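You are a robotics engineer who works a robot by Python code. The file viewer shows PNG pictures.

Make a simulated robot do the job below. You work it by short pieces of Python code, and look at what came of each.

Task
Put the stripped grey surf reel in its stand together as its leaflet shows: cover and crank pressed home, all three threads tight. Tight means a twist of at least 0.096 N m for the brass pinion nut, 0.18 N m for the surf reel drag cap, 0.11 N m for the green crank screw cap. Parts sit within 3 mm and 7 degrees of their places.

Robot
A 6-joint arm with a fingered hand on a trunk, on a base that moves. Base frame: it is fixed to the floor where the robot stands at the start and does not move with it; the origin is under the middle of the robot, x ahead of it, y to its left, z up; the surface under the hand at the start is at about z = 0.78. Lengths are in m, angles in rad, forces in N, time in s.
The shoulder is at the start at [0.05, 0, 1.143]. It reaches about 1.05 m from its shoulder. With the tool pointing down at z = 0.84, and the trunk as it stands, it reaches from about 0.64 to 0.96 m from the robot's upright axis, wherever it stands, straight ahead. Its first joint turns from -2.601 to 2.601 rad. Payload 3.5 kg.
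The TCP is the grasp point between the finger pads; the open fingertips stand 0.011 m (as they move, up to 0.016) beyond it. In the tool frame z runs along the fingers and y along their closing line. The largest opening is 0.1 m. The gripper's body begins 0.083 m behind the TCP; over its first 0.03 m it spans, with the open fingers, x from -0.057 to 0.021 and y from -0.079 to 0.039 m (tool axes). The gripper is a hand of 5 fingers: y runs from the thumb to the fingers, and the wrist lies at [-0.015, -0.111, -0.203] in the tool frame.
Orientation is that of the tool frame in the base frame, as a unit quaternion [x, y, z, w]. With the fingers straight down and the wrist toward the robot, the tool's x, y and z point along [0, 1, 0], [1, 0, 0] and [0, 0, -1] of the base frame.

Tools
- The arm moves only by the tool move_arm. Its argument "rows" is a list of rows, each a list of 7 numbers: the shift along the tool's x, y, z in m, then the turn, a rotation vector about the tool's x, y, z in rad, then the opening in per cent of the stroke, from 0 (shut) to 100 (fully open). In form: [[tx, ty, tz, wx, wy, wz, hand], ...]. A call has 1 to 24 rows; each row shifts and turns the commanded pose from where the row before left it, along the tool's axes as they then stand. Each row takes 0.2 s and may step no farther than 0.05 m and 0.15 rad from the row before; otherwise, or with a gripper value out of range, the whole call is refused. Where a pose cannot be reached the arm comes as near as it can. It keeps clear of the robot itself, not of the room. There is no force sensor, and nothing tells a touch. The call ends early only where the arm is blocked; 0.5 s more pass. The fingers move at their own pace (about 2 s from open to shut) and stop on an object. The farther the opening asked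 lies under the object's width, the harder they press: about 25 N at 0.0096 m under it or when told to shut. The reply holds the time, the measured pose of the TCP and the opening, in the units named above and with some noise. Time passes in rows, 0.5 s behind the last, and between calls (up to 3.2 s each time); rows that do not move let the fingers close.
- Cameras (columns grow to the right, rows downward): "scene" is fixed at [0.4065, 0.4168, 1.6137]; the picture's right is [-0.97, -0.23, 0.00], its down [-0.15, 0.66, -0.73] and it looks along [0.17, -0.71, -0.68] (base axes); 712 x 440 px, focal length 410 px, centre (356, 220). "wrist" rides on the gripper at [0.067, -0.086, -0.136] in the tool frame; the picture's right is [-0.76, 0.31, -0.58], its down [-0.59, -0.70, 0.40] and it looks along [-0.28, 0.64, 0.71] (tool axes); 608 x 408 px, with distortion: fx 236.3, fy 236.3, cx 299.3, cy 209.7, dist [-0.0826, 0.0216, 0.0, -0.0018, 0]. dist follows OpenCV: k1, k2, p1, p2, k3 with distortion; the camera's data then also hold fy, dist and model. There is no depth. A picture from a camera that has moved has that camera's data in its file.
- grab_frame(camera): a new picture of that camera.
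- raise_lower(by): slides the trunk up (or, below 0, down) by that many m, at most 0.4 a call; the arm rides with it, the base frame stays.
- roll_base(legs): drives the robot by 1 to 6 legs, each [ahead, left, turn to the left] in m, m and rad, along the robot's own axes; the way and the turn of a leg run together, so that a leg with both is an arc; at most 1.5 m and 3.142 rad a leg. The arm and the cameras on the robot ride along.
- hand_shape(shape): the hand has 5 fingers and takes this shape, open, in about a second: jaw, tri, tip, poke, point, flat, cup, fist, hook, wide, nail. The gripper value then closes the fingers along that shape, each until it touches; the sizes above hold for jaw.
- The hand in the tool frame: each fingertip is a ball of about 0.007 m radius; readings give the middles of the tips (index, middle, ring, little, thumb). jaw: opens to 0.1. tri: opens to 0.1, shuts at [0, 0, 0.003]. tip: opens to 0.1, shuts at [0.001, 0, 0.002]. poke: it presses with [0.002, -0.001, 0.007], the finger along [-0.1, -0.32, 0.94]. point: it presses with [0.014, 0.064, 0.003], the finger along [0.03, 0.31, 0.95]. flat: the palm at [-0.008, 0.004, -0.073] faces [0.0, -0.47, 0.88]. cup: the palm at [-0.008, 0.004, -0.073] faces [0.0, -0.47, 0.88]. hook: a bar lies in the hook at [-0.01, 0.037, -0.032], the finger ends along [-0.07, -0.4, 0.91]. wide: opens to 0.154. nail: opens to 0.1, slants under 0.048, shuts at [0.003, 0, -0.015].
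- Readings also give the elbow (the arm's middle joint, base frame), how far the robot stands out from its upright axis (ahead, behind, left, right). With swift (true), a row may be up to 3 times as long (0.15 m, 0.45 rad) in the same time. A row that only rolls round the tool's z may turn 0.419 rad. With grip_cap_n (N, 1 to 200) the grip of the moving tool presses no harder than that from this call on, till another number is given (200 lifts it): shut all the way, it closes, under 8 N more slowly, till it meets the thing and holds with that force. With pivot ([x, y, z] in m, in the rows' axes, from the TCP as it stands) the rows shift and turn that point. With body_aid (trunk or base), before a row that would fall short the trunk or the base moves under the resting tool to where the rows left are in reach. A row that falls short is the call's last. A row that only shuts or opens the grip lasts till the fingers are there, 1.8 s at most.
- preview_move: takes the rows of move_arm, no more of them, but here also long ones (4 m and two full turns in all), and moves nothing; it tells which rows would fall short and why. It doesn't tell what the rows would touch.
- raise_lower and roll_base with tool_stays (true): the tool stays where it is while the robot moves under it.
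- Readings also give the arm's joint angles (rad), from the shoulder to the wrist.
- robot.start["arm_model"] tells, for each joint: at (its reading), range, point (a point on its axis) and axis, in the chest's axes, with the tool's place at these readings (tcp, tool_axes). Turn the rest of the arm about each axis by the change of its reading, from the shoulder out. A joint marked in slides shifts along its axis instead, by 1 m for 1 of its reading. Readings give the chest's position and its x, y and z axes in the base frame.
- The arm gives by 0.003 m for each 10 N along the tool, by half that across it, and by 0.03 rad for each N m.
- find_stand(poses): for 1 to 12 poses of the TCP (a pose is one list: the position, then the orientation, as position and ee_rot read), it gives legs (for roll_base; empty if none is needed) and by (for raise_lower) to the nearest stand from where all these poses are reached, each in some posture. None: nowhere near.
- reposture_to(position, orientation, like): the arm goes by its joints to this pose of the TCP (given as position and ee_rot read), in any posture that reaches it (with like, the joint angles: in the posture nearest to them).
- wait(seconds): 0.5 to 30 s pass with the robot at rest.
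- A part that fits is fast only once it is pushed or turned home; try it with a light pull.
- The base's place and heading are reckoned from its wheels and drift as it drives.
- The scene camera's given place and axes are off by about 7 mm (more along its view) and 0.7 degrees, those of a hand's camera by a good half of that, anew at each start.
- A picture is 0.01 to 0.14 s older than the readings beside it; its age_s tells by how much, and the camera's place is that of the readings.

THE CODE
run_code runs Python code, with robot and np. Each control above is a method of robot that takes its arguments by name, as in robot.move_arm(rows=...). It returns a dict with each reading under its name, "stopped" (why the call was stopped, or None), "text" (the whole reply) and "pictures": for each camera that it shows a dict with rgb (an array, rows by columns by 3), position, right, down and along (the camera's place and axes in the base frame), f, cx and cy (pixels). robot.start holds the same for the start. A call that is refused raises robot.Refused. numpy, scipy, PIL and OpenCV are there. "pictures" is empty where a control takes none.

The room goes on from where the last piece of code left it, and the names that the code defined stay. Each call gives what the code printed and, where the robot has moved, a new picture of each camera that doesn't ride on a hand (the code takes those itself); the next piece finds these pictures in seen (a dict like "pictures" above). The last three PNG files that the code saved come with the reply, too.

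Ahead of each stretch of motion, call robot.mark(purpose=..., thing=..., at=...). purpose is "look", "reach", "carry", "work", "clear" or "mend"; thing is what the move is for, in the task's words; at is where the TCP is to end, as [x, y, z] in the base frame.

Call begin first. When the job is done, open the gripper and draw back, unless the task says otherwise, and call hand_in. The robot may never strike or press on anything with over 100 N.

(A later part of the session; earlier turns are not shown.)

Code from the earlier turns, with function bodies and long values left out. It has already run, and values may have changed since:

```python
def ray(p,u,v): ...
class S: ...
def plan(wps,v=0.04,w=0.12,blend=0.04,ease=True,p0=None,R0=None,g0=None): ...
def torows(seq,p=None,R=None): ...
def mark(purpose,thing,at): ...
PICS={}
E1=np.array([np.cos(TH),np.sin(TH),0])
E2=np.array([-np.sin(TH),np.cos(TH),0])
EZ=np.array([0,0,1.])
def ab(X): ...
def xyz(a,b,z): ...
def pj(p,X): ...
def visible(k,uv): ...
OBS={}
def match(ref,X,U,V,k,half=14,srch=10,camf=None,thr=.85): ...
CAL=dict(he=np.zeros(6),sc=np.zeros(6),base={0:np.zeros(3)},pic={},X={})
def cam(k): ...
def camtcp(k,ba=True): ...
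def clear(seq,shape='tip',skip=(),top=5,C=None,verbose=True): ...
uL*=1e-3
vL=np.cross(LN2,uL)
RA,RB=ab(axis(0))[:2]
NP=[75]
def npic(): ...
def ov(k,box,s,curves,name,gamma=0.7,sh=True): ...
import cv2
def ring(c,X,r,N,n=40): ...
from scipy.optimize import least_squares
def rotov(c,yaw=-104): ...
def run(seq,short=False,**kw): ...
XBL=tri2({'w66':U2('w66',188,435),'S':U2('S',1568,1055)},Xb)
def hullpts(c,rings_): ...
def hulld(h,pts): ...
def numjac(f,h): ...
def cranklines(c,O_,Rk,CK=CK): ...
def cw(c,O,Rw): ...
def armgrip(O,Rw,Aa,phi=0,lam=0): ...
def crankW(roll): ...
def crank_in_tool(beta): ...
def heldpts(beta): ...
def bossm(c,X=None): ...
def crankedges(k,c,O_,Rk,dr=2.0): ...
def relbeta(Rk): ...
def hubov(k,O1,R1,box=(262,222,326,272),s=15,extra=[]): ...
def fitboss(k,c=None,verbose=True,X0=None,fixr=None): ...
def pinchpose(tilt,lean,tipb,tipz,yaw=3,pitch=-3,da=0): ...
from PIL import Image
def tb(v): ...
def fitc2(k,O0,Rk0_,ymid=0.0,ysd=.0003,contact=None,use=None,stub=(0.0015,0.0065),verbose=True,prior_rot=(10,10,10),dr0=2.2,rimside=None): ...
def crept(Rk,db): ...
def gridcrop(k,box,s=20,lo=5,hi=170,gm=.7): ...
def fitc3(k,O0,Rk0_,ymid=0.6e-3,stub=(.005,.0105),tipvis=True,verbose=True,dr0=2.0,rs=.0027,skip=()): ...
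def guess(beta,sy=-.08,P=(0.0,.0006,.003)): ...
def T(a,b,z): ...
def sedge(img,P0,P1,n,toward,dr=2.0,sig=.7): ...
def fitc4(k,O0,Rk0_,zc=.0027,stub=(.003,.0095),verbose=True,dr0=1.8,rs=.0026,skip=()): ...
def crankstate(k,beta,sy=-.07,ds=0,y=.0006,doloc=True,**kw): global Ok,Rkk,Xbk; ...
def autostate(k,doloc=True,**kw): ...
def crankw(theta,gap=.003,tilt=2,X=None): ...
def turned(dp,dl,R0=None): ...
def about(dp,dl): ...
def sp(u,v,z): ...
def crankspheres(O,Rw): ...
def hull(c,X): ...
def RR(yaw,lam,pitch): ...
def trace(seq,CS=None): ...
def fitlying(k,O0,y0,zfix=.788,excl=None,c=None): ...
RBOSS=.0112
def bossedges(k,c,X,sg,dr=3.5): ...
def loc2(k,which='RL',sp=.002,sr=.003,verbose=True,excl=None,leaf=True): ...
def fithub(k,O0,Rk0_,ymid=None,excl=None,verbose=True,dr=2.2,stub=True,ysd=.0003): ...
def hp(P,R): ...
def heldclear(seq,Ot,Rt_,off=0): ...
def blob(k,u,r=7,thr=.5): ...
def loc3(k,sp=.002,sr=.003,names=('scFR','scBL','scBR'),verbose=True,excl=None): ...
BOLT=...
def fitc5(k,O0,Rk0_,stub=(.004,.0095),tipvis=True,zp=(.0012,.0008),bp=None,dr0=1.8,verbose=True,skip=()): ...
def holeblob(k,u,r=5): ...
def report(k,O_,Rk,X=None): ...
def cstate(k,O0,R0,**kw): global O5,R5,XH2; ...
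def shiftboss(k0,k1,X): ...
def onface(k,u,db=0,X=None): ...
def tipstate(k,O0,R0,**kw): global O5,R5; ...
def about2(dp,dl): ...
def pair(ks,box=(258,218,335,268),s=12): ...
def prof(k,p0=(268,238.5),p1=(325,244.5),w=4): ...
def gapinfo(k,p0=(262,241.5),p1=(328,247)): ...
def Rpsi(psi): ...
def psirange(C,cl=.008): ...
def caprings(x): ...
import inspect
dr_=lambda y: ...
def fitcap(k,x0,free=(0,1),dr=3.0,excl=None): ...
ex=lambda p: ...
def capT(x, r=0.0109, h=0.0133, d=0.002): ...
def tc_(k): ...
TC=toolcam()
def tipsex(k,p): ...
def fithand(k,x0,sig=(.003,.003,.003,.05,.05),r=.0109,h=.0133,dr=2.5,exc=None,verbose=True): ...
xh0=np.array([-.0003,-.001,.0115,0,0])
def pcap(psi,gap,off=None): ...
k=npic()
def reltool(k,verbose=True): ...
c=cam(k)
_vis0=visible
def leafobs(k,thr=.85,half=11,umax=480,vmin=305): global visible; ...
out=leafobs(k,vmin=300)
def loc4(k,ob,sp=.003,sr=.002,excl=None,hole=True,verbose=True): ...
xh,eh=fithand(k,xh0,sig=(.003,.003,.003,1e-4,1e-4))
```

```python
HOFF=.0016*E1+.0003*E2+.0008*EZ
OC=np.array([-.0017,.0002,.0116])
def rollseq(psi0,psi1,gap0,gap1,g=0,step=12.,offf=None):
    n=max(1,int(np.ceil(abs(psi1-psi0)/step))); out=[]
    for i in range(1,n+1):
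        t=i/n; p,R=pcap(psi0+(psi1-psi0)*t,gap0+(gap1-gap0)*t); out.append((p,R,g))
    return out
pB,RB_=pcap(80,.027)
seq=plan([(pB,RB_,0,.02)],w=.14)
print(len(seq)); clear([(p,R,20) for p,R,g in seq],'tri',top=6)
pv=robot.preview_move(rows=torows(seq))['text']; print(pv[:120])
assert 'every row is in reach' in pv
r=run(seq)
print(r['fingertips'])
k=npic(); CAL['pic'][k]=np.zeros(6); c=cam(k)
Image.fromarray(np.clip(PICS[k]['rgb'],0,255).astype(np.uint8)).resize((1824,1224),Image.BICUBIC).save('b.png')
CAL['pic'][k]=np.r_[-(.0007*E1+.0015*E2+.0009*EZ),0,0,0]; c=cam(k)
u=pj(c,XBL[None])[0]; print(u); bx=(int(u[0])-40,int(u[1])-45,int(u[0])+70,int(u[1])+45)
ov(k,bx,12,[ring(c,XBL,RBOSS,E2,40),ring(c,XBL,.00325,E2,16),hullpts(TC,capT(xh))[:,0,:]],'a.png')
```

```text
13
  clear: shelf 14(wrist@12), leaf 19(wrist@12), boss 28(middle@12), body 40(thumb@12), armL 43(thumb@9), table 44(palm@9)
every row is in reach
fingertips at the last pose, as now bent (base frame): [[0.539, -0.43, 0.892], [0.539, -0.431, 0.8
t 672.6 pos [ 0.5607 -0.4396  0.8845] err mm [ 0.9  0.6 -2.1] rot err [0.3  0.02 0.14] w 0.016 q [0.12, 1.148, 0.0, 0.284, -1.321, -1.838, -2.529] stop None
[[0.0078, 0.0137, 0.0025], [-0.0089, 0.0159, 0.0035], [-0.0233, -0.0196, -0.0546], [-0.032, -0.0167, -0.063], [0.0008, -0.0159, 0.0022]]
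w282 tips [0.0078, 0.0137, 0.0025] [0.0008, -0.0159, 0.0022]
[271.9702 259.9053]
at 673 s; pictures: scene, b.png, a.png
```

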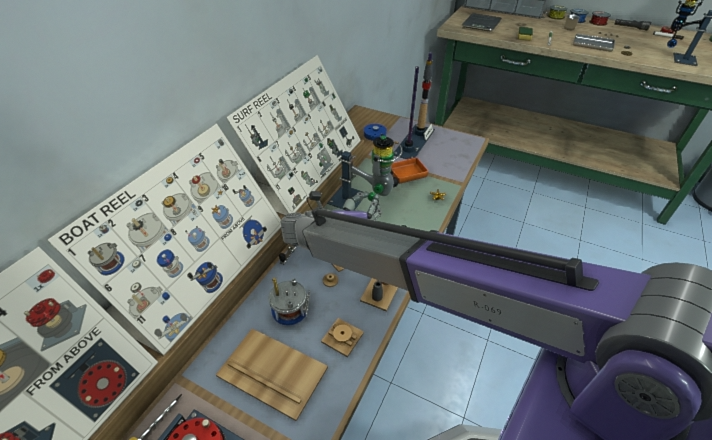

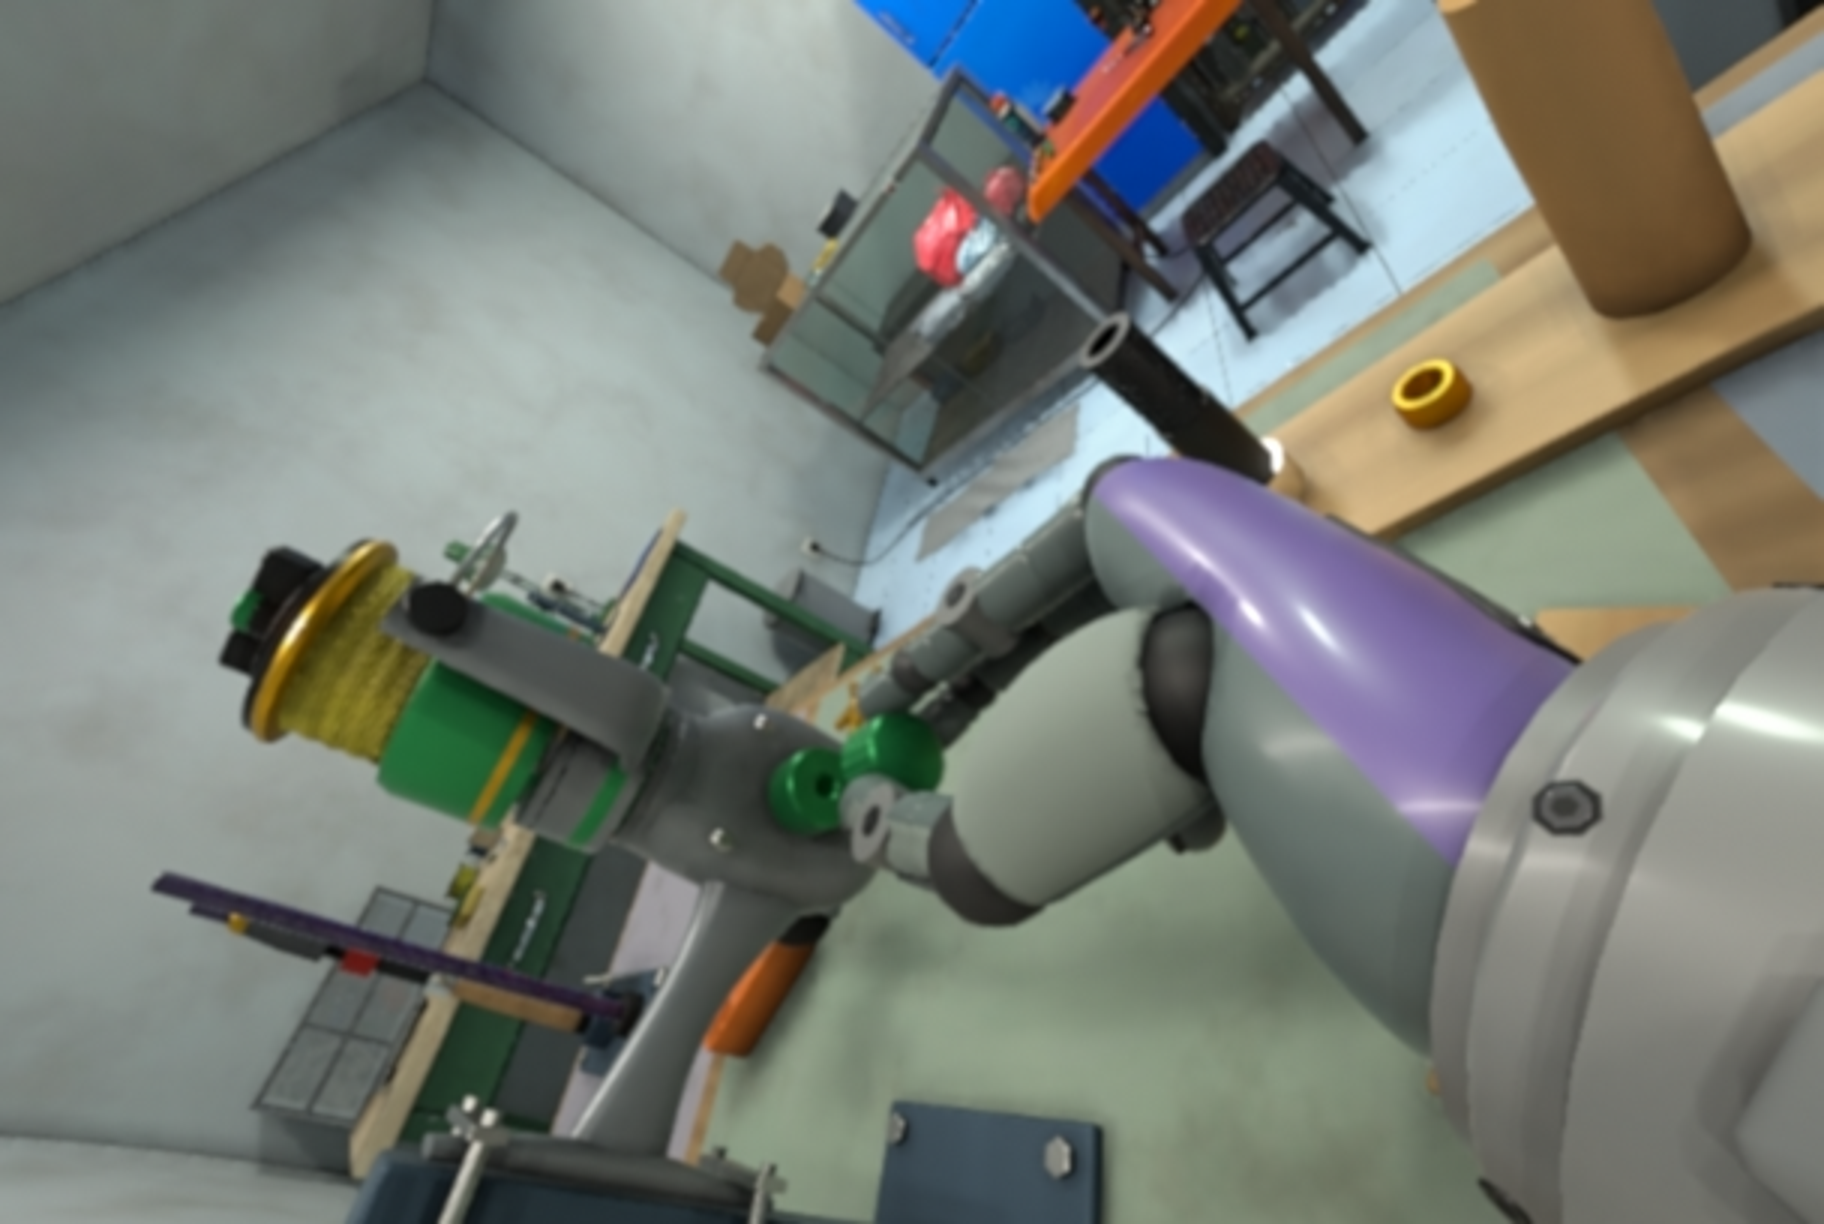

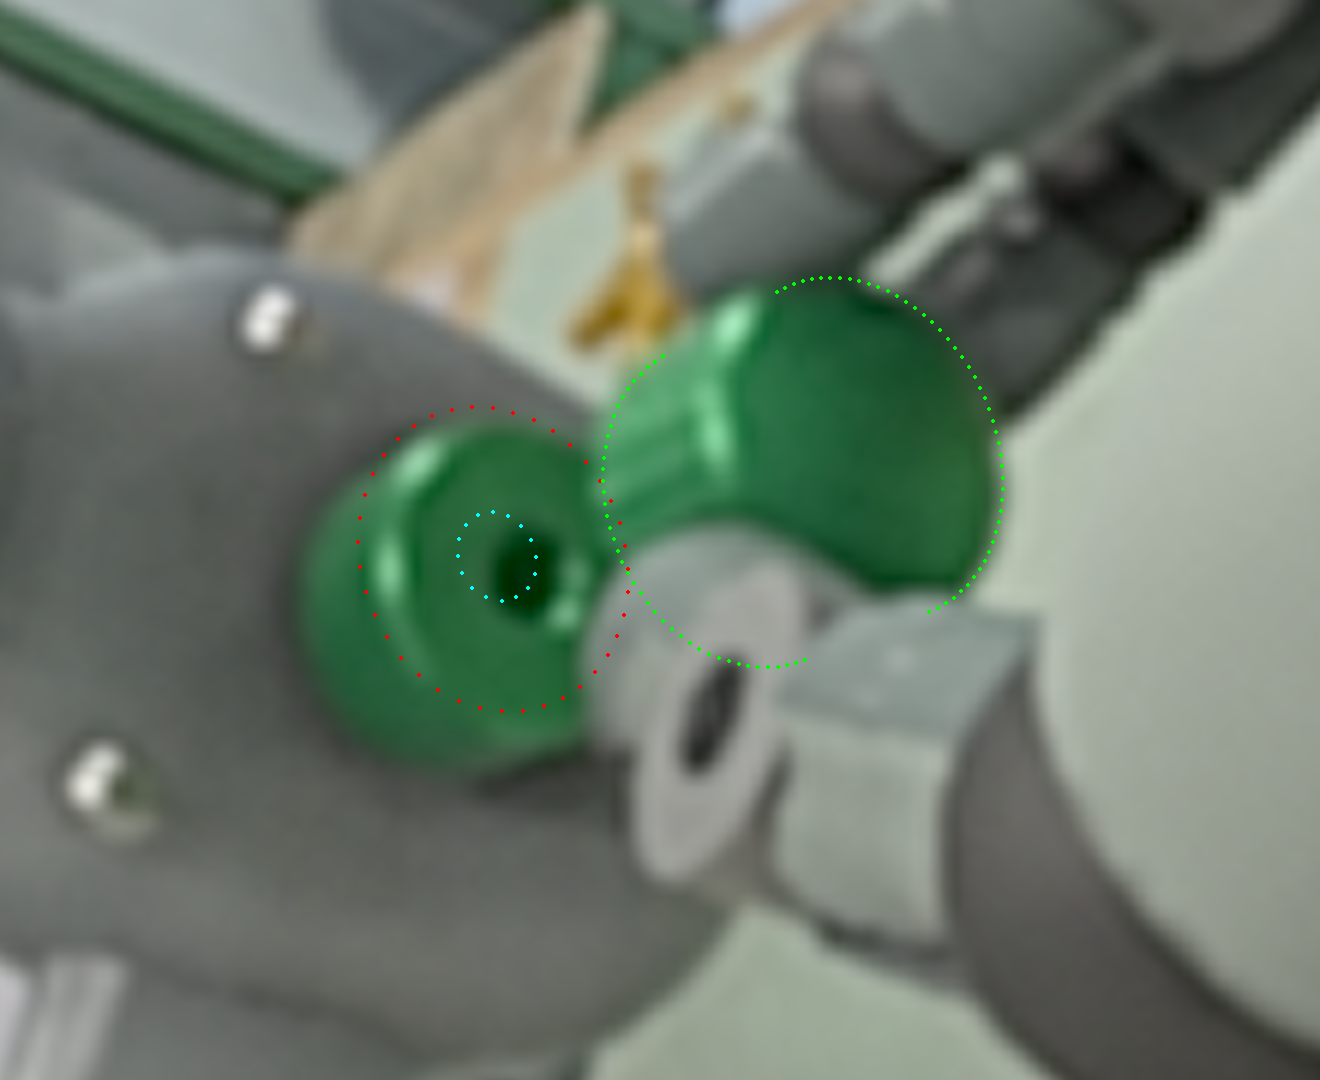

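```python
print(BOLT, {n:ab(CAL['X'][n]) for n in ('scFL','scFR','scBL','scBR')})
b2=(285,360,375,400)
ov(k,b2,16,[pj(c,np.array([CAL['X'][n] for n in ('scFL','scFR')])), pj(c,np.array(list(BOLT.values()) if isinstance(BOLT,dict) else BOLT))],'a.png')
gridcrop(k,(252,240,296,284),s=24,lo=0,hi=140).save('b.png')
```

```text
{'scFR': array([ 0.6089, -0.5677,  0.787 ]), 'scFL': array([ 0.6284, -0.4899,  0.787 ]), 'scBL': array([ 0.696 , -0.5068,  0.787 ]), 'scBR': array([ 0.6765, -0.5846,  0.787 ])} {'scFL': array([ 0.7282, -0.3233,  0.7872]), 'scFR': array([ 0.7281, -0.4035,  0.787 ]), 'scBL': array([ 0.7979, -0.3234,  0.7865]), 'scBR': array([ 0.7996, -0.4026,  0.7819])}
at 673 s; pictures: a.png, b.png
```

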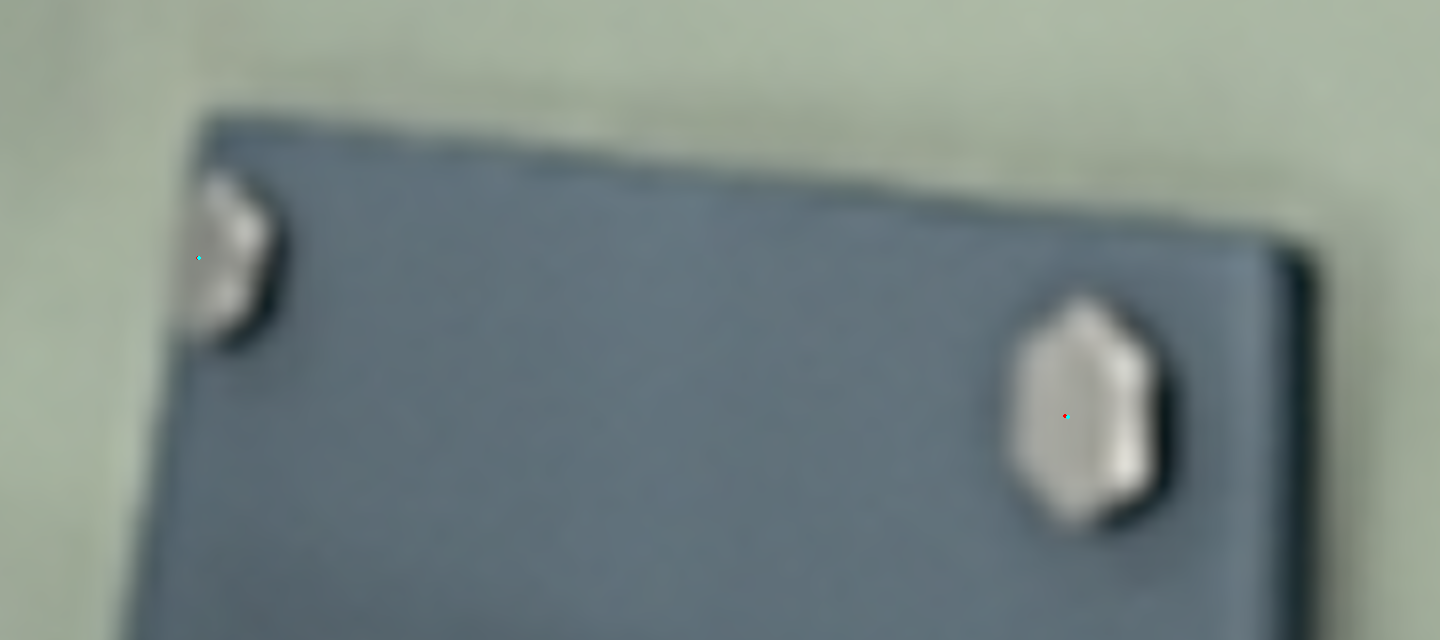

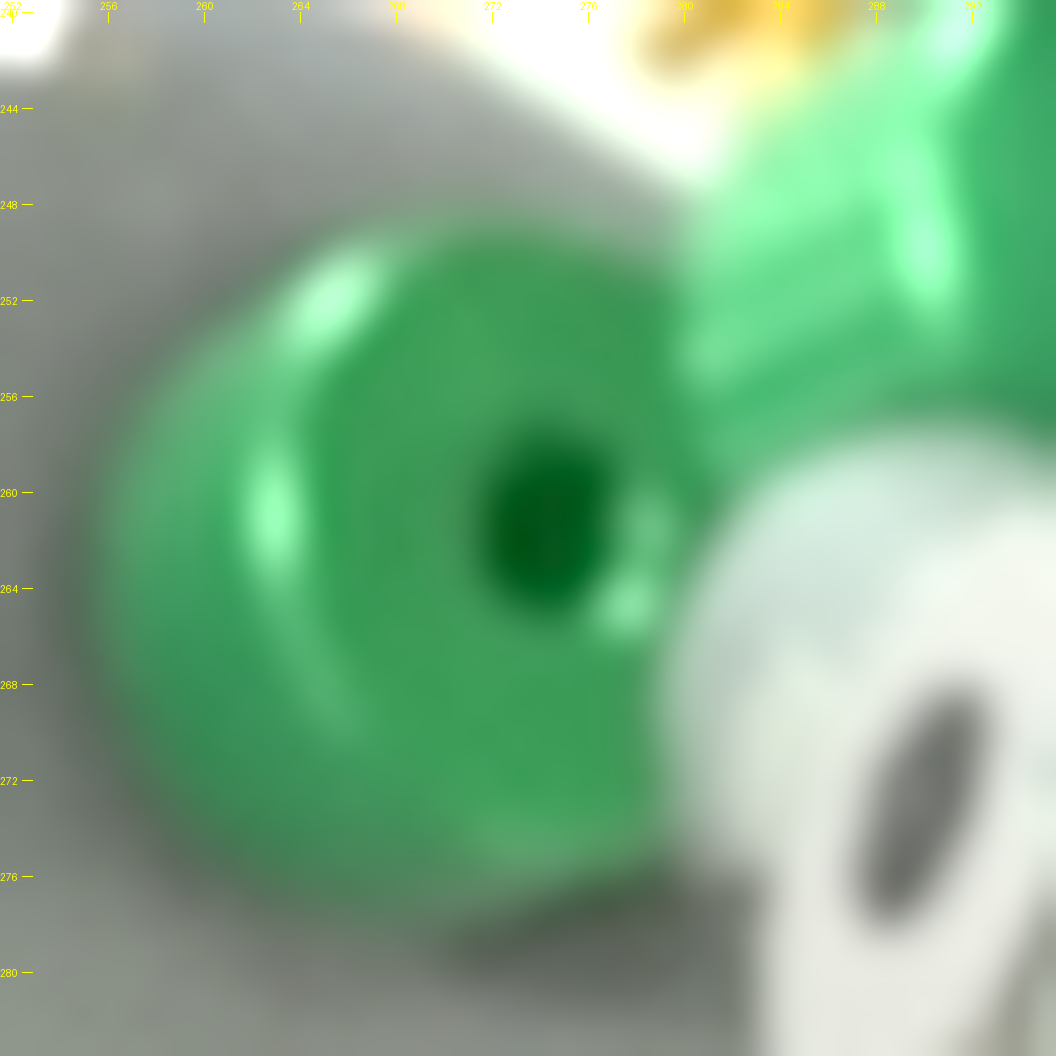

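```python
def loc5(k,pts,uv,sg,x0=None,sp=.002,sr=.002,verbose=True):
    X=np.array(pts); uv=np.array(uv,float); sg=np.array(sg)[:,None]; x0=np.zeros(6) if x0 is None else x0
    def f(x):
        CAL['pic'][k]=x; return np.r_[((pj(cam(k),X)-uv)/sg).ravel(),(x[:3]-x0[:3])/sp,x[3:]/sr]
    s=least_squares(f,x0,jac=numjac(f,np.array([5e-5]*3+[2e-4]*3)),x_scale=.001); f(s.x); p_,R_=camtcp(k); n=2*len(X)
    cov=np.linalg.inv(s.jac.T@s.jac)
    if verbose: print('loc5',k,'res',(s.fun[:n].reshape(-1,2)*sg).round(1).tolist(),'cmd-true',(tb(PICS[k]['cp']-p_)*1e3).round(1),'rep-true',(tb(PICS[k]['tcp']-p_)*1e3).round(1),'rot',np.degrees(s.x[3:]).round(2),'sd',(np.sqrt(np.diag(cov))[:3]*1e3).round(1))
x0=np.r_[-(.0007*E1+.0015*E2+.0009*EZ),0,0,0]
UH=(274.7,261.2)
print('on-axis pixel', pj(TC,(OC+[0,0,.027])[None]))
loc5(k,[XBL],[UH],[.25],x0); reltool(k)
loc5(k,[XBL,BOLT['scFL'],BOLT['scFR']],[UH,(351.9,385.3),(298.0,375.6)],[.25,.6,.6],x0); reltool(k)
loc5(k,[XBL,BOLT['scFL'],BOLT['scFR']],[UH,(351.9,385.3),(298.0,375.6)],[.25,.6,.6],x0,sp=.01); reltool(k)
c=cam(k)
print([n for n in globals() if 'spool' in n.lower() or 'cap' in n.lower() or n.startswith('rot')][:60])
exc=lambda p: tipsex(k,p) or p[0]<286
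xh,eh=fithand(k,xh0,sig=(.003,.003,.003,1e-4,1e-4),exc=exc); xh2,_=fithand(k,xh0,exc=exc)
ov(k,bx,12,[ring(c,XBL,RBOSS,E2,40),ring(c,XBL,.00325,E2,16),hullpts(TC,capT(xh))[:,0,:],eh],'a.png')
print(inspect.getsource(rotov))
```

```text
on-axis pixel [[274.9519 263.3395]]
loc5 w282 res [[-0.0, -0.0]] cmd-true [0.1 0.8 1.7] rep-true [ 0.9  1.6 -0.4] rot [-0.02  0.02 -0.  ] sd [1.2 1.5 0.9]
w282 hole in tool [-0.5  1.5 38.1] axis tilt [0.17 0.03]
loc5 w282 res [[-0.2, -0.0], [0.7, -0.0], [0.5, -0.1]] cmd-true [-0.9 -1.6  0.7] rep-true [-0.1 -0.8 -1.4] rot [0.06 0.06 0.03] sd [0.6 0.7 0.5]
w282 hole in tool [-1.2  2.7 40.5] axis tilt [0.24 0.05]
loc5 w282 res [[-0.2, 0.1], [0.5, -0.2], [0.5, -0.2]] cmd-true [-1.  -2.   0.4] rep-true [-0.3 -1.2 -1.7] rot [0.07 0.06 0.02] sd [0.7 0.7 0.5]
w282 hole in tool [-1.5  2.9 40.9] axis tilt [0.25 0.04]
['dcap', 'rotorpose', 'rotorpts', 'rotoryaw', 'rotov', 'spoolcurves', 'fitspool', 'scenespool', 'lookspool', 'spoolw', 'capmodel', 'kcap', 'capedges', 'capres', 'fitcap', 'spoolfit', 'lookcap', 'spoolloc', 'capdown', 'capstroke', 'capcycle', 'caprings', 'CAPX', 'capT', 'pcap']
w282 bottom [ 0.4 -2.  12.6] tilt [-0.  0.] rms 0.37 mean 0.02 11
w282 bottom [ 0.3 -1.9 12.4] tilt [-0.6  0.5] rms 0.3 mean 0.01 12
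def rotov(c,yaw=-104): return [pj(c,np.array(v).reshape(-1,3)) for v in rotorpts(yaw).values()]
at 673 s; pictures: a.png
```

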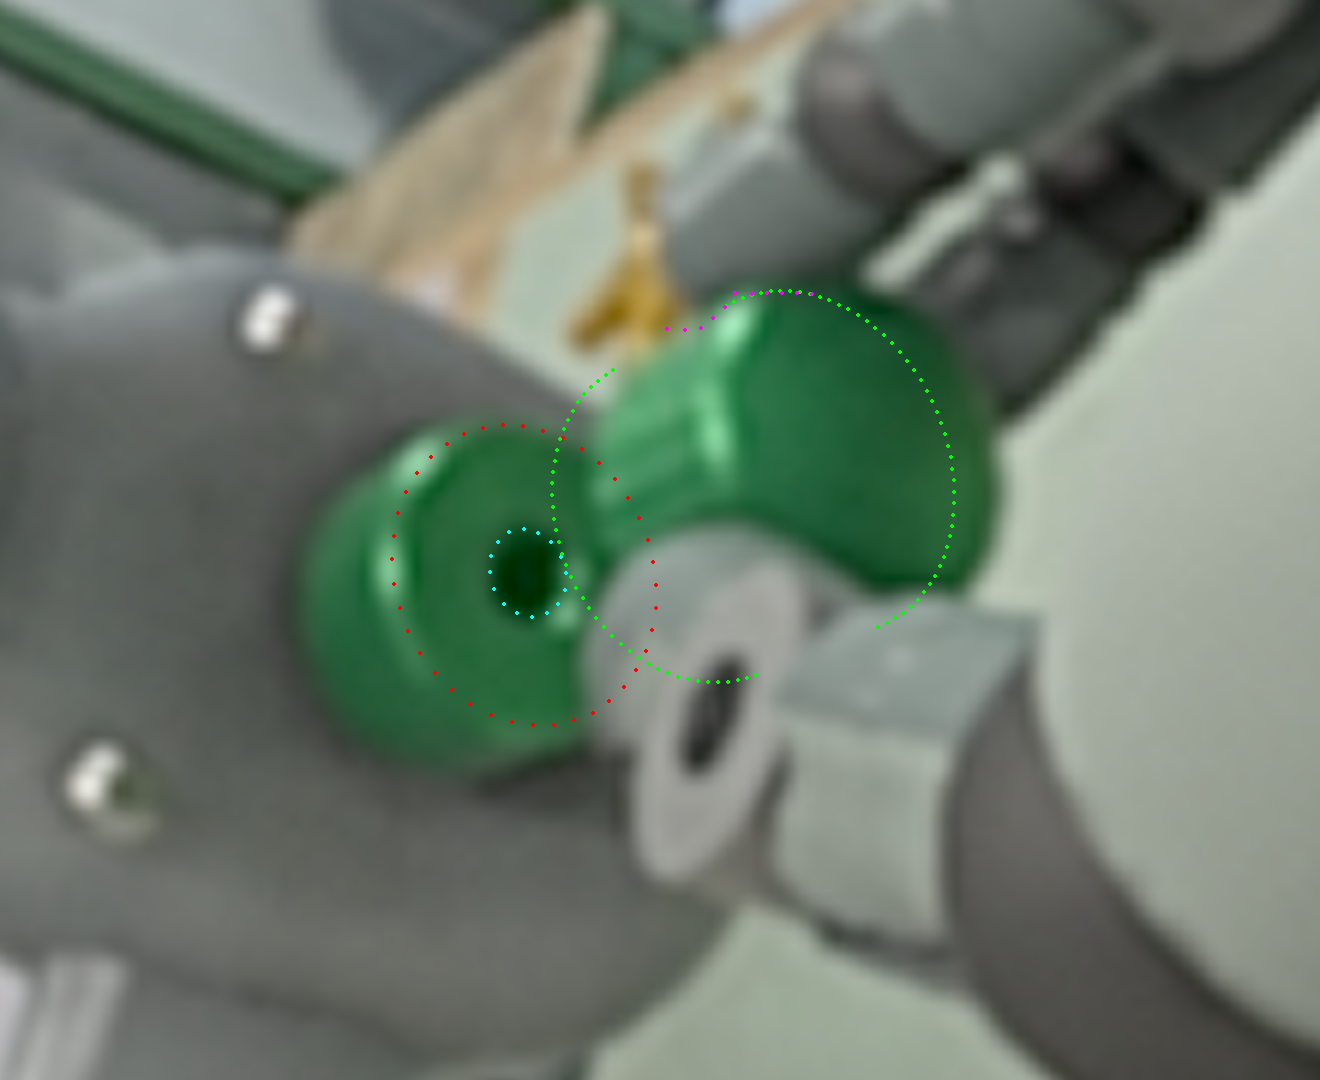

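```python
xh=np.array([-.0018,0.0,.0111,0,0])
ov(k,(60,160,230,300),9,rotov(c)+[ring(c,xyz(RA,RB,1.035),.008,EZ,20)],'a.png')
```

```text
at 673 s; pictures: a.png
```

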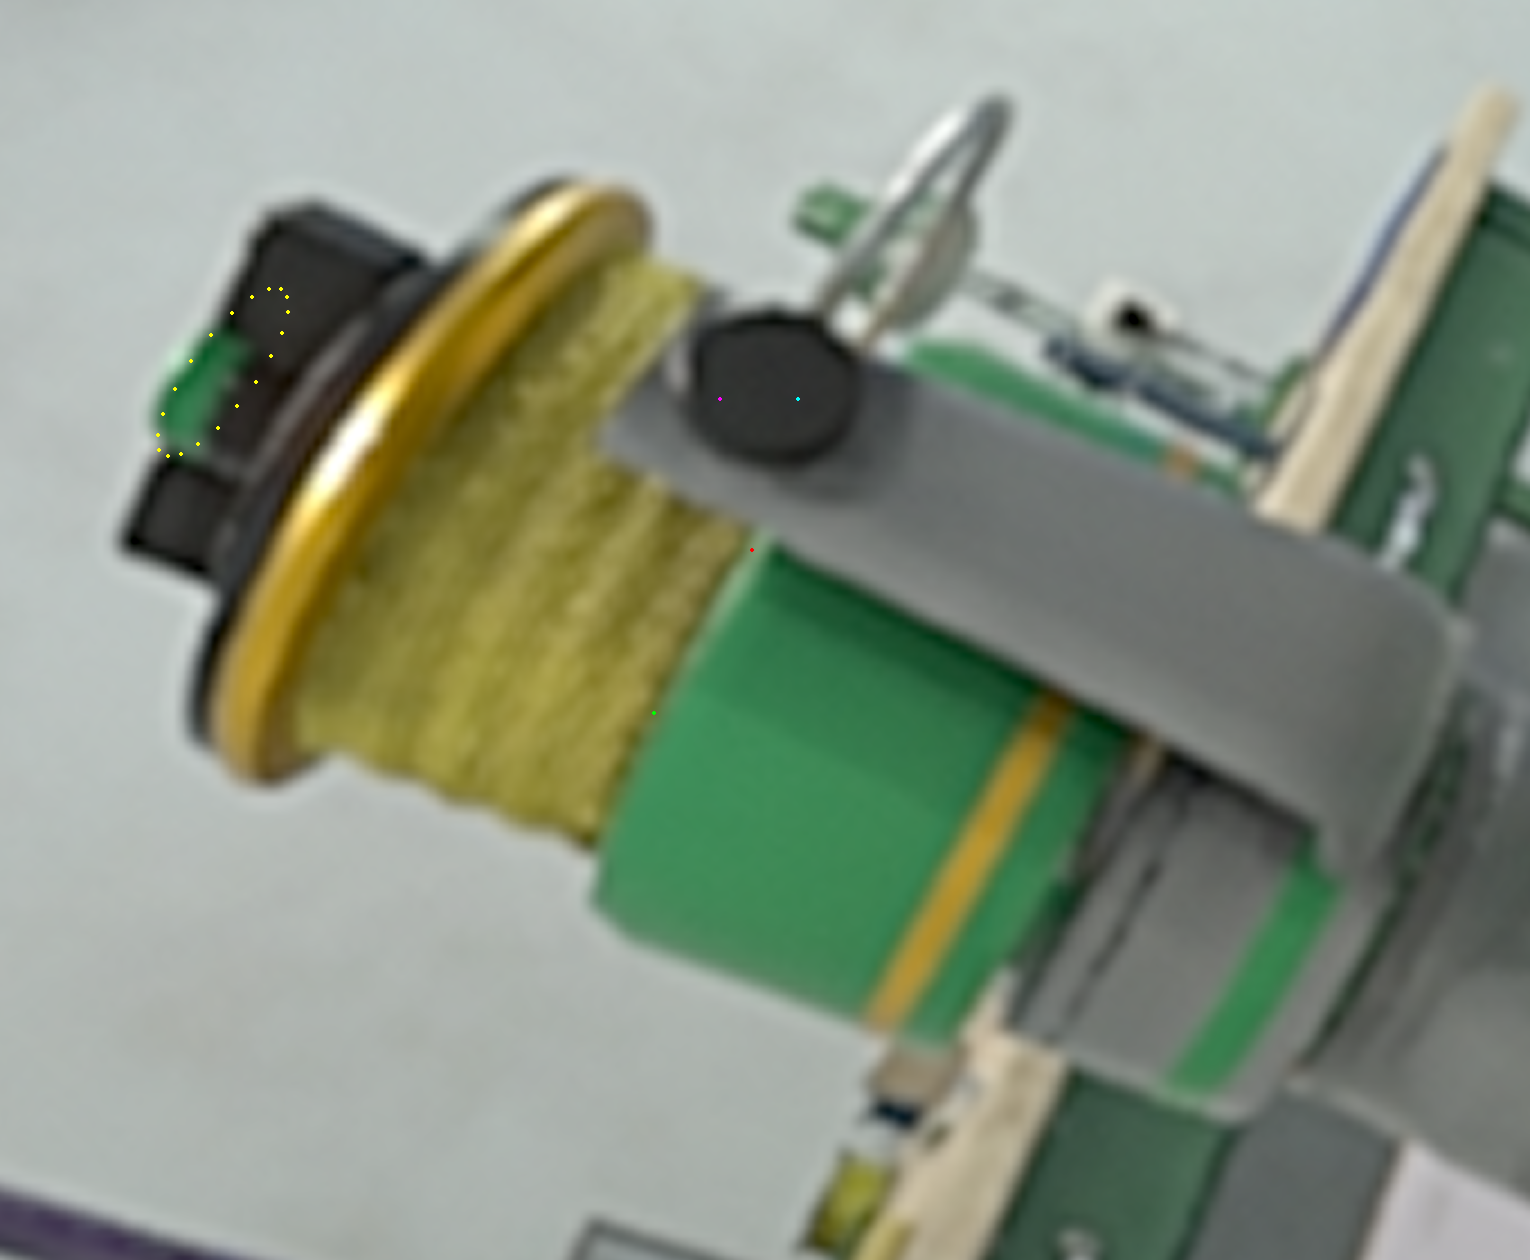

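```python
# adopt the mean depth estimate for w282
p_,R_=camtcp('w282'); d=R_.T@(XBL-p_); dt=np.array([-.00087,.0021,.0393])
CAL['pic']['w282'][:3]+=R_@(d-dt); reltool('w282')
OC=np.array([-.0018,.0002,.0115])
p_,R_=camtcp('w282'); HOFF=PICS['w282']['cp']-p_; print('HOFF',tb(HOFF)*1e3)
pC,RC_=pcap(80,.013)
print('step in tool',S.R.T@(pC-S.p)*1e3)
mark('carry','green crank screw cap',pcap(80,0.003)[0])
lat=(pC-S.p)-((pC-S.p)@E2)*E2
r=run([(S.p+lat*.8+((pC-S.p)@E2)*E2*.35,RC_,0),(S.p+lat+((pC-S.p)@E2)*E2*.75,RC_,0),(pC,RC_,0)])
print(r['fingertips'])
k=npic(); CAL['pic'][k]=np.zeros(6)
A=ov('w282',bx,8,[],None); B_=ov(k,bx,8,[],None)
I=Image.new('RGB',(A.width*2,A.height)); I.paste(A,(0,0)); I.paste(B_,(A.width,0)); I.save('a.png')
```

```text
w282 hole in tool [-0.9  2.1 39.3] axis tilt [0.25 0.04]
HOFF [-0.3629 -0.3972  1.1275]
step in tool [ 0.7633  1.8762 14.7972]
t 673.6 pos [ 0.5539 -0.4525  0.8861] err mm [-0.3  1.6 -0.9] rot err [ 0.15 -0.3   0.14] w 0.016 q [0.141, 1.15, 0.0, 0.286, -1.332, -1.82, -2.532] stop None
[[0.0078, 0.0137, 0.0025], [-0.0089, 0.0159, 0.0035], [-0.0233, -0.0196, -0.0546], [-0.032, -0.0167, -0.063], [0.0008, -0.0159, 0.0022]]
w283 tips [0.0078, 0.0137, 0.0025] [0.0008, -0.0159, 0.0022]
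at 674 s; pictures: scene, a.png
```

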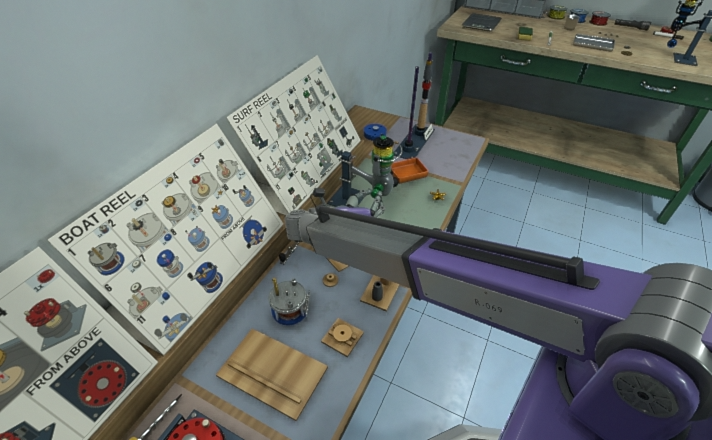

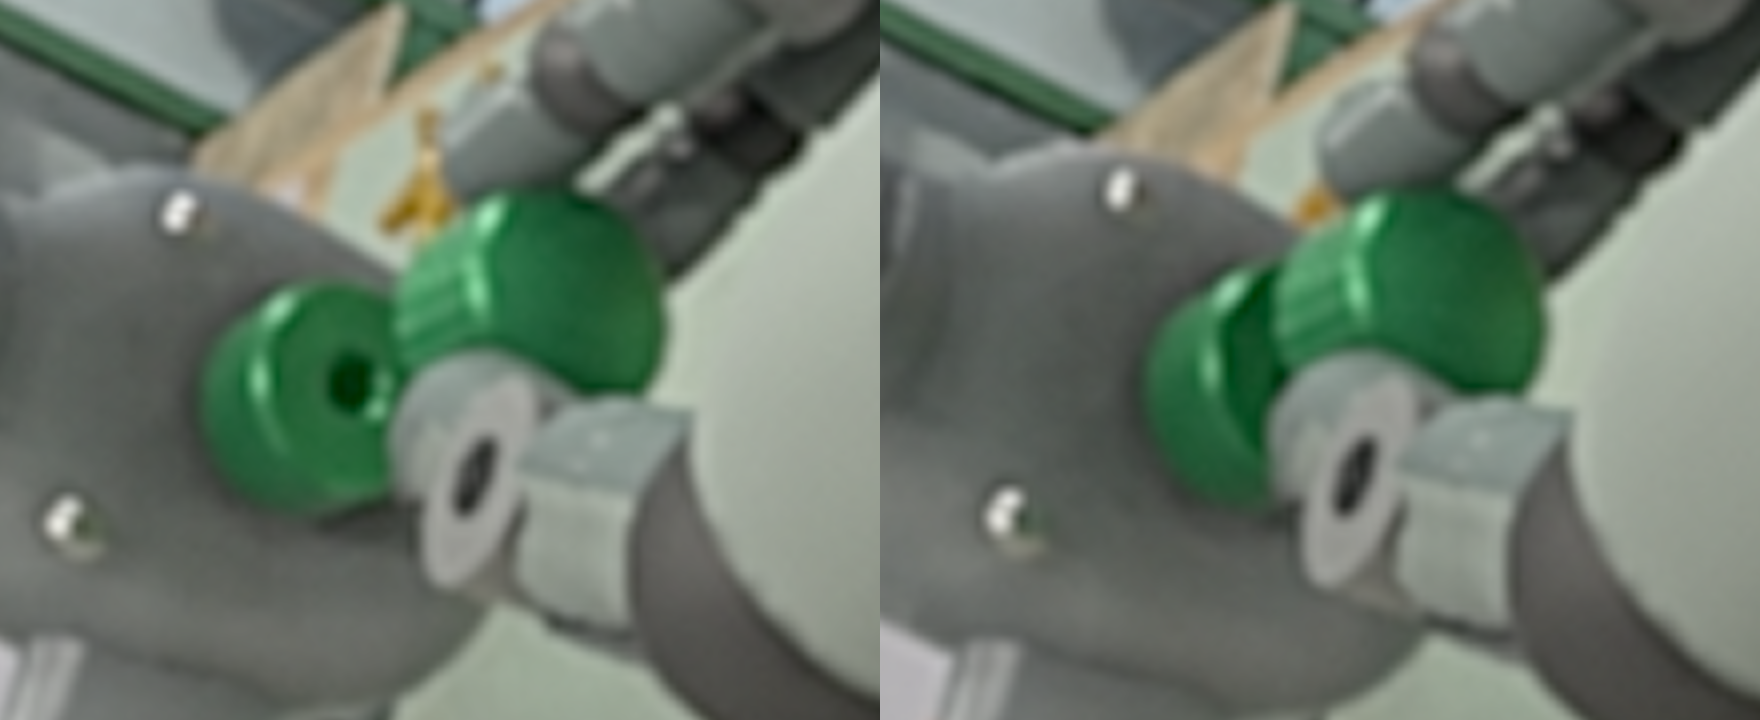

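```python
def gray(k): return np.clip(PICS[k]['rgb'],0,255).astype(np.float32)
def tmatch(ka,kb,ua,ub,half=7,srch=4,scale=1.0):
    A=gray(ka);B=gray(kb); s=4
    def patch(I,u,h,sc):
        n=int(2*h*s+1); t=(np.arange(n)/s-h)*sc; xx,yy=np.meshgrid(u[0]+t,u[1]+t)
        return cv2.remap(cv2.GaussianBlur(I,(0,0),.7),xx.astype(np.float32),yy.astype(np.float32),cv2.INTER_CUBIC,borderMode=cv2.BORDER_REPLICATE)
    a=patch(A,ua,half,1.0); b=patch(B,ub,half+srch,scale)
    M=cv2.matchTemplate(b,a,cv2.TM_CCOEFF_NORMED); j,i=np.unravel_index(M.argmax(),M.shape)
    if min(i,j)==0 or max(i,j)==M.shape[0]-1: return None,0
    dx=(M[j,i-1]-M[j,i+1])/(2*(M[j,i-1]+M[j,i+1]-2*M[j,i])); dy=(M[j-1,i]-M[j+1,i])/(2*(M[j-1,i]+M[j+1,i]-2*M[j,i]))
    return np.array(ub)+(np.array([i+dx,j+dy])/s-srch)*scale,M[j,i]
c0=cam('w282'); o0=c0['position']
def onplane(u,n,dv): d=ray(c0,*u); return o0+d*((dv-o0@n)/(d@n))
AX=xyz(RA,RB,0); hv=AX-o0; hv[2]=0; hv/=np.linalg.norm(hv)
FE=[]
for u in [(254,240),(240,280),(258,262),(265,276)]: FE.append((u,onplane(u,E2,-.343 if u[0]<256 else -.340)))
for u in [(352,385),(298,376),(299,368),(366,376)]: FE.append((u,onplane(u,EZ,.786)))
for u,off in [((127,260),0),((89,245),0),((128,181),0),((74,220),0),((92,183),0),((158,273),0),((193,281),.005),((146,203),.04),((172,171),-.02),((177,238),.025),((207,257),.025)]: FE.append((u,onplane(u,hv,AX@hv-off)))
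for u in [(368,114)]: FE.append((u,onplane(u,EZ,.878)))
for u in [(476,130)]: FE.append((u,onplane(u,EZ,.795)))
for u in [(157,373)]: FE.append((u,onplane(u,E1,.735)))
for u in [(143,26),(255,122),(318,24),(308,156),(226,172),(270,182),(416,111),(455,83),(345,72),(87,368),(127,297),(245,85),(312,80)]: FE.append((u,o0+ray(c0,*u)*2.5))
def track(k,ref='w282',FE_=None,verbose=True,sp=.003):
    FE_=FE if FE_ is None else FE_
    CAL['pic'][k]=np.array(CAL['pic'][ref],float).copy(); x=CAL['pic'][k].copy(); x0=x.copy(); cr=cam(ref)
    for it in range(2):
        CAL['pic'][k]=x; c=cam(k); X=[];uv=[]
        for u,P in FE_:
            ub=pj(c,P[None])[0]; sc=np.linalg.norm(P-cr['position'])/np.linalg.norm(P-c['position'])
            if not(8<ub[0]<600 and 8<ub[1]<400): continue
            m,q=tmatch(ref,k,np.array(u,float),ub,half=6,srch=4 if it==0 else 2,scale=sc)
            if m is not None and q>.8: X.append(P); uv.append(m)
        X=np.array(X);uv=np.array(uv)
        def f(x):
            CAL['pic'][k]=x; return np.r_[((pj(cam(k),X)-uv)/.25).ravel(),(x[:3]-x0[:3])/sp,(x[3:]-x0[3:])/.006]
        s=least_squares(f,x,jac=numjac(f,np.array([5e-5]*3+[2e-4]*3)),loss='soft_l1',x_scale=.001); x=s.x
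    f(x); p_,R_=camtcp(k); res=s.fun[:-6].reshape(-1,2)*.25
    if verbose: print('track',k,len(X),'rms %.2f'%np.sqrt((res**2).mean()),'cmd-true',(tb(PICS[k]['cp']-p_)*1e3).round(1),'rep-true',(tb(PICS[k]['tcp']-p_)*1e3).round(1),'rot',np.degrees(x[3:]).round(2)); reltool(k)
    return res,uv
def capshift(k,ref='w282'):
    out=[]
    for nm,u,h in (('cap',(297,248),9),('capR',(311,252),5),('thumb',(291,273),8),('index',(298,226),8),('mid',(316,233),6)):
        m,q=tmatch(ref,k,np.array(u,float),np.array(u,float),half=h,srch=4); out.append('%s %s %.2f'%(nm,None if m is None else (m-u).round(2),q))
    print(' ',' | '.join(out))
res,uv=track(k); print(res.round(1).tolist()); capshift(k)
```

```text
track w283 33 rms 0.35 cmd-true [-0.3 -0.2  0.9] rep-true [-1.   1.3 -0. ] rot [0.07 0.27 0.  ]
w283 hole in tool [-2.   0.2 24.3] axis tilt [0.15 0.04]
[[0.0, 0.1], [-0.1, 0.1], [0.1, 0.1], [1.8, 0.6], [-0.4, 0.0], [0.1, -0.2], [0.3, 0.2], [0.4, 0.2], [-0.1, -0.1], [-0.1, -0.2], [0.2, 0.3], [-0.1, -0.3], [0.2, 0.1], [0.2, -0.2], [-0.0, -0.3], [-0.4, 1.4], [-0.3, 0.2], [0.0, -0.4], [-0.0, -0.1], [-0.4, -0.1], [-0.1, -0.1], [0.0, -0.3], [0.0, -0.1], [0.2, -0.1], [-0.0, -0.0], [0.1, 0.0], [-0.5, 0.3], [-0.7, 0.3], [-0.2, 0.2], [0.0, -0.1], [0.1, -0.1], [0.2, -0.0], [0.2, -0.2]]
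  cap [ 0.06 -0.01] 1.00 | capR [0.01 0.01] 1.00 | thumb [-0.01 -0.06] 1.00 | index [-0.13  0.54] 0.99 | mid [0.1  0.08] 1.00
at 674 s; pictures: none, as the robot has not moved
```

```python
def look(name='a.png',ref=None):
    k=npic(); track(k); capshift(k); print(' tips',np.array(S.last['fingertips'])[[0,1,4]].tolist())
    A=ov(ref or 'w%d'%(NP[0]-1),bx,8,[],None); B_=ov(k,bx,8,[],None)
    I=Image.new('RGB',(A.width*2,A.height)); I.paste(A,(0,0)); I.paste(B_,(A.width,0)); I.save(name); return k
p0=S.p.copy()
r=run([(p0-d*E2,S.R,0) for d in (.002,.004,.0055,.007)])
k=look()
```

```text
t 674.6 pos [ 0.5519 -0.4603  0.886 ] err mm [-0.6  0.6 -1. ] rot err [ 0.15 -0.3   0.14] w 0.0164 q [0.152, 1.152, 0.0, 0.288, -1.337, -1.812, -2.536] stop None
w284 tips [0.0081, 0.0121, 0.0034] [0.0008, -0.0159, 0.0022]
track w284 31 rms 0.33 cmd-true [-0.   0.3  0.6] rep-true [-0.8  0.7 -0.4] rot [ 0.02  0.3  -0.  ]
w284 hole in tool [-2.3 -0.  16.8] axis tilt [0.14 0.04]
  cap [-0.25  0.63] 0.99 | capR [-0.13  0.03] 1.00 | thumb [-0.26  0.64] 0.99 | index [0.02 0.69] 0.99 | mid [-0.01  0.15] 0.99
 tips [[0.0081, 0.0121, 0.0034], [-0.0094, 0.0145, 0.0029], [0.0008, -0.0159, 0.0022]]
at 675 s; pictures: scene, a.png
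```

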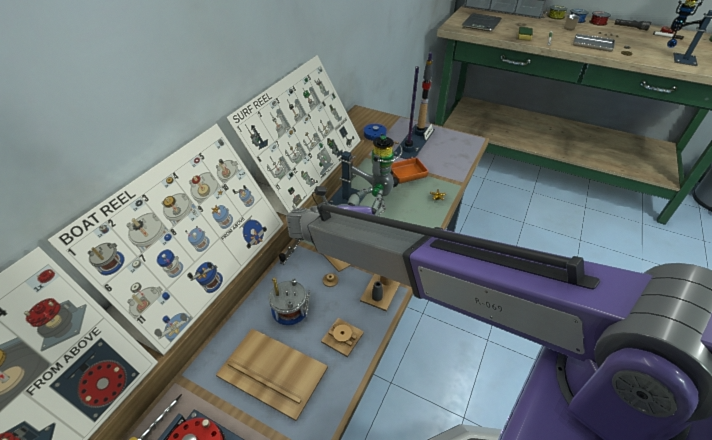

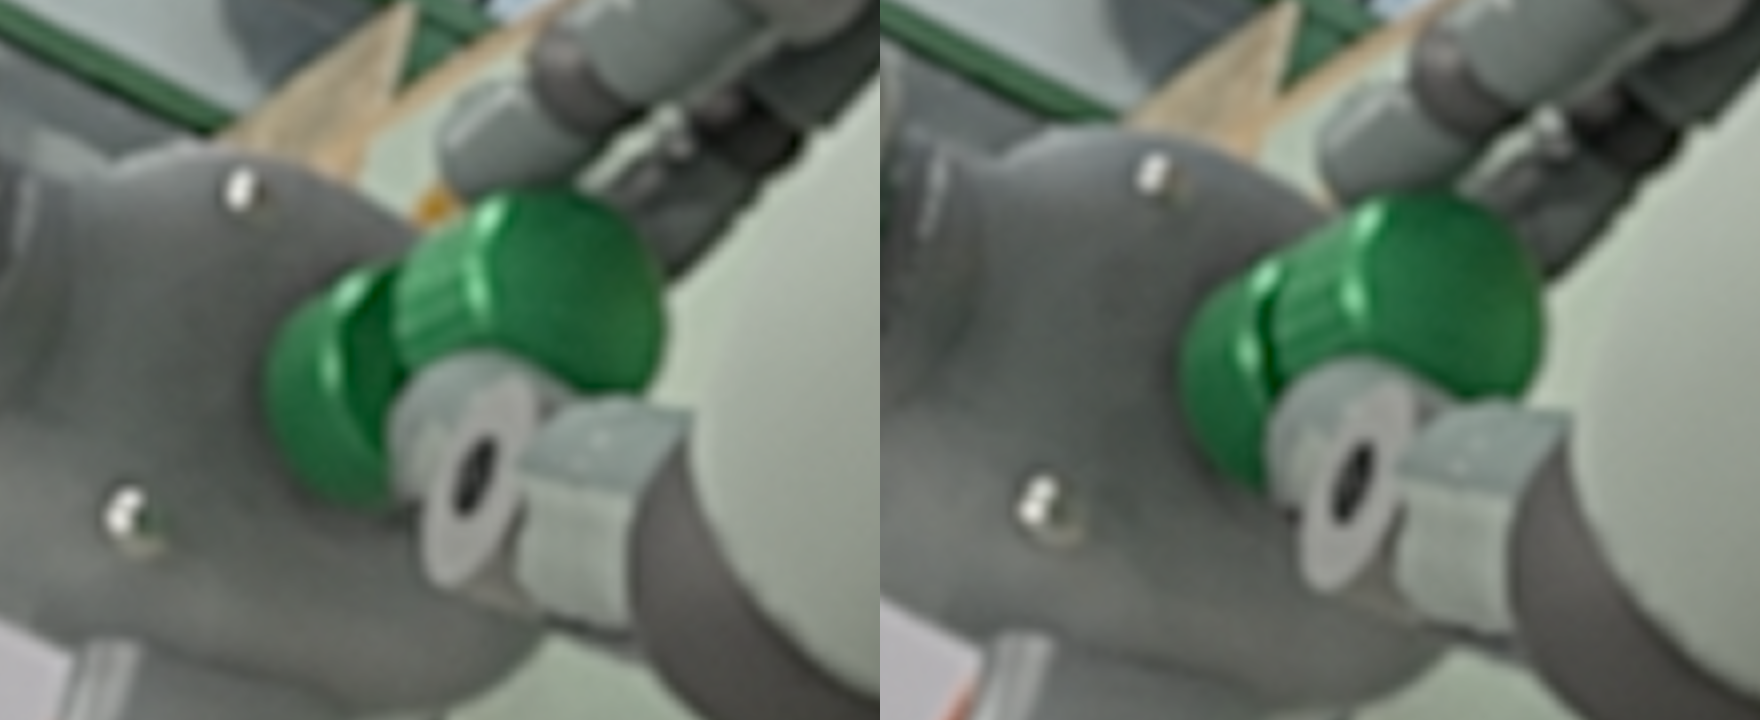

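```python
p0=S.p.copy(); dv=S.R@np.array([0,-.0007,.0035])
r=run([(p0+S.R@np.array([0,-.0007,.0012]),S.R,0),(p0+S.R@np.array([0,-.0007,.0024]),S.R,0),(p0+dv,S.R,0)])
k=look()
```

```text
t 675.5 pos [ 0.5519 -0.4634  0.8858] err mm [-0.5  1.  -1.3] rot err [ 0.15 -0.19  0.25] w 0.0165 q [0.155, 1.154, 0.0, 0.288, -1.339, -1.808, -2.538] stop None
w285 tips [0.0081, 0.0121, 0.0034] [0.0, -0.0157, 0.0029]
track w285 31 rms 0.34 cmd-true [ 0.1 -0.7  0.3] rep-true [-0.6  0.2 -1. ] rot [-0.03  0.25 -0.05]
w285 hole in tool [-2.6  0.6 14.3] axis tilt [0.12 0.07]
  cap [-0.02  1.04] 1.00 | capR [0.18 0.89] 1.00 | thumb [-0.43  0.75] 0.99 | index [0.   0.79] 0.99 | mid [0.15 0.38] 0.99
 tips [[0.0081, 0.0121, 0.0034], [-0.0099, 0.014, 0.0027], [0.0, -0.0157, 0.0029]]
at 676 s; pictures: scene, a.png
```

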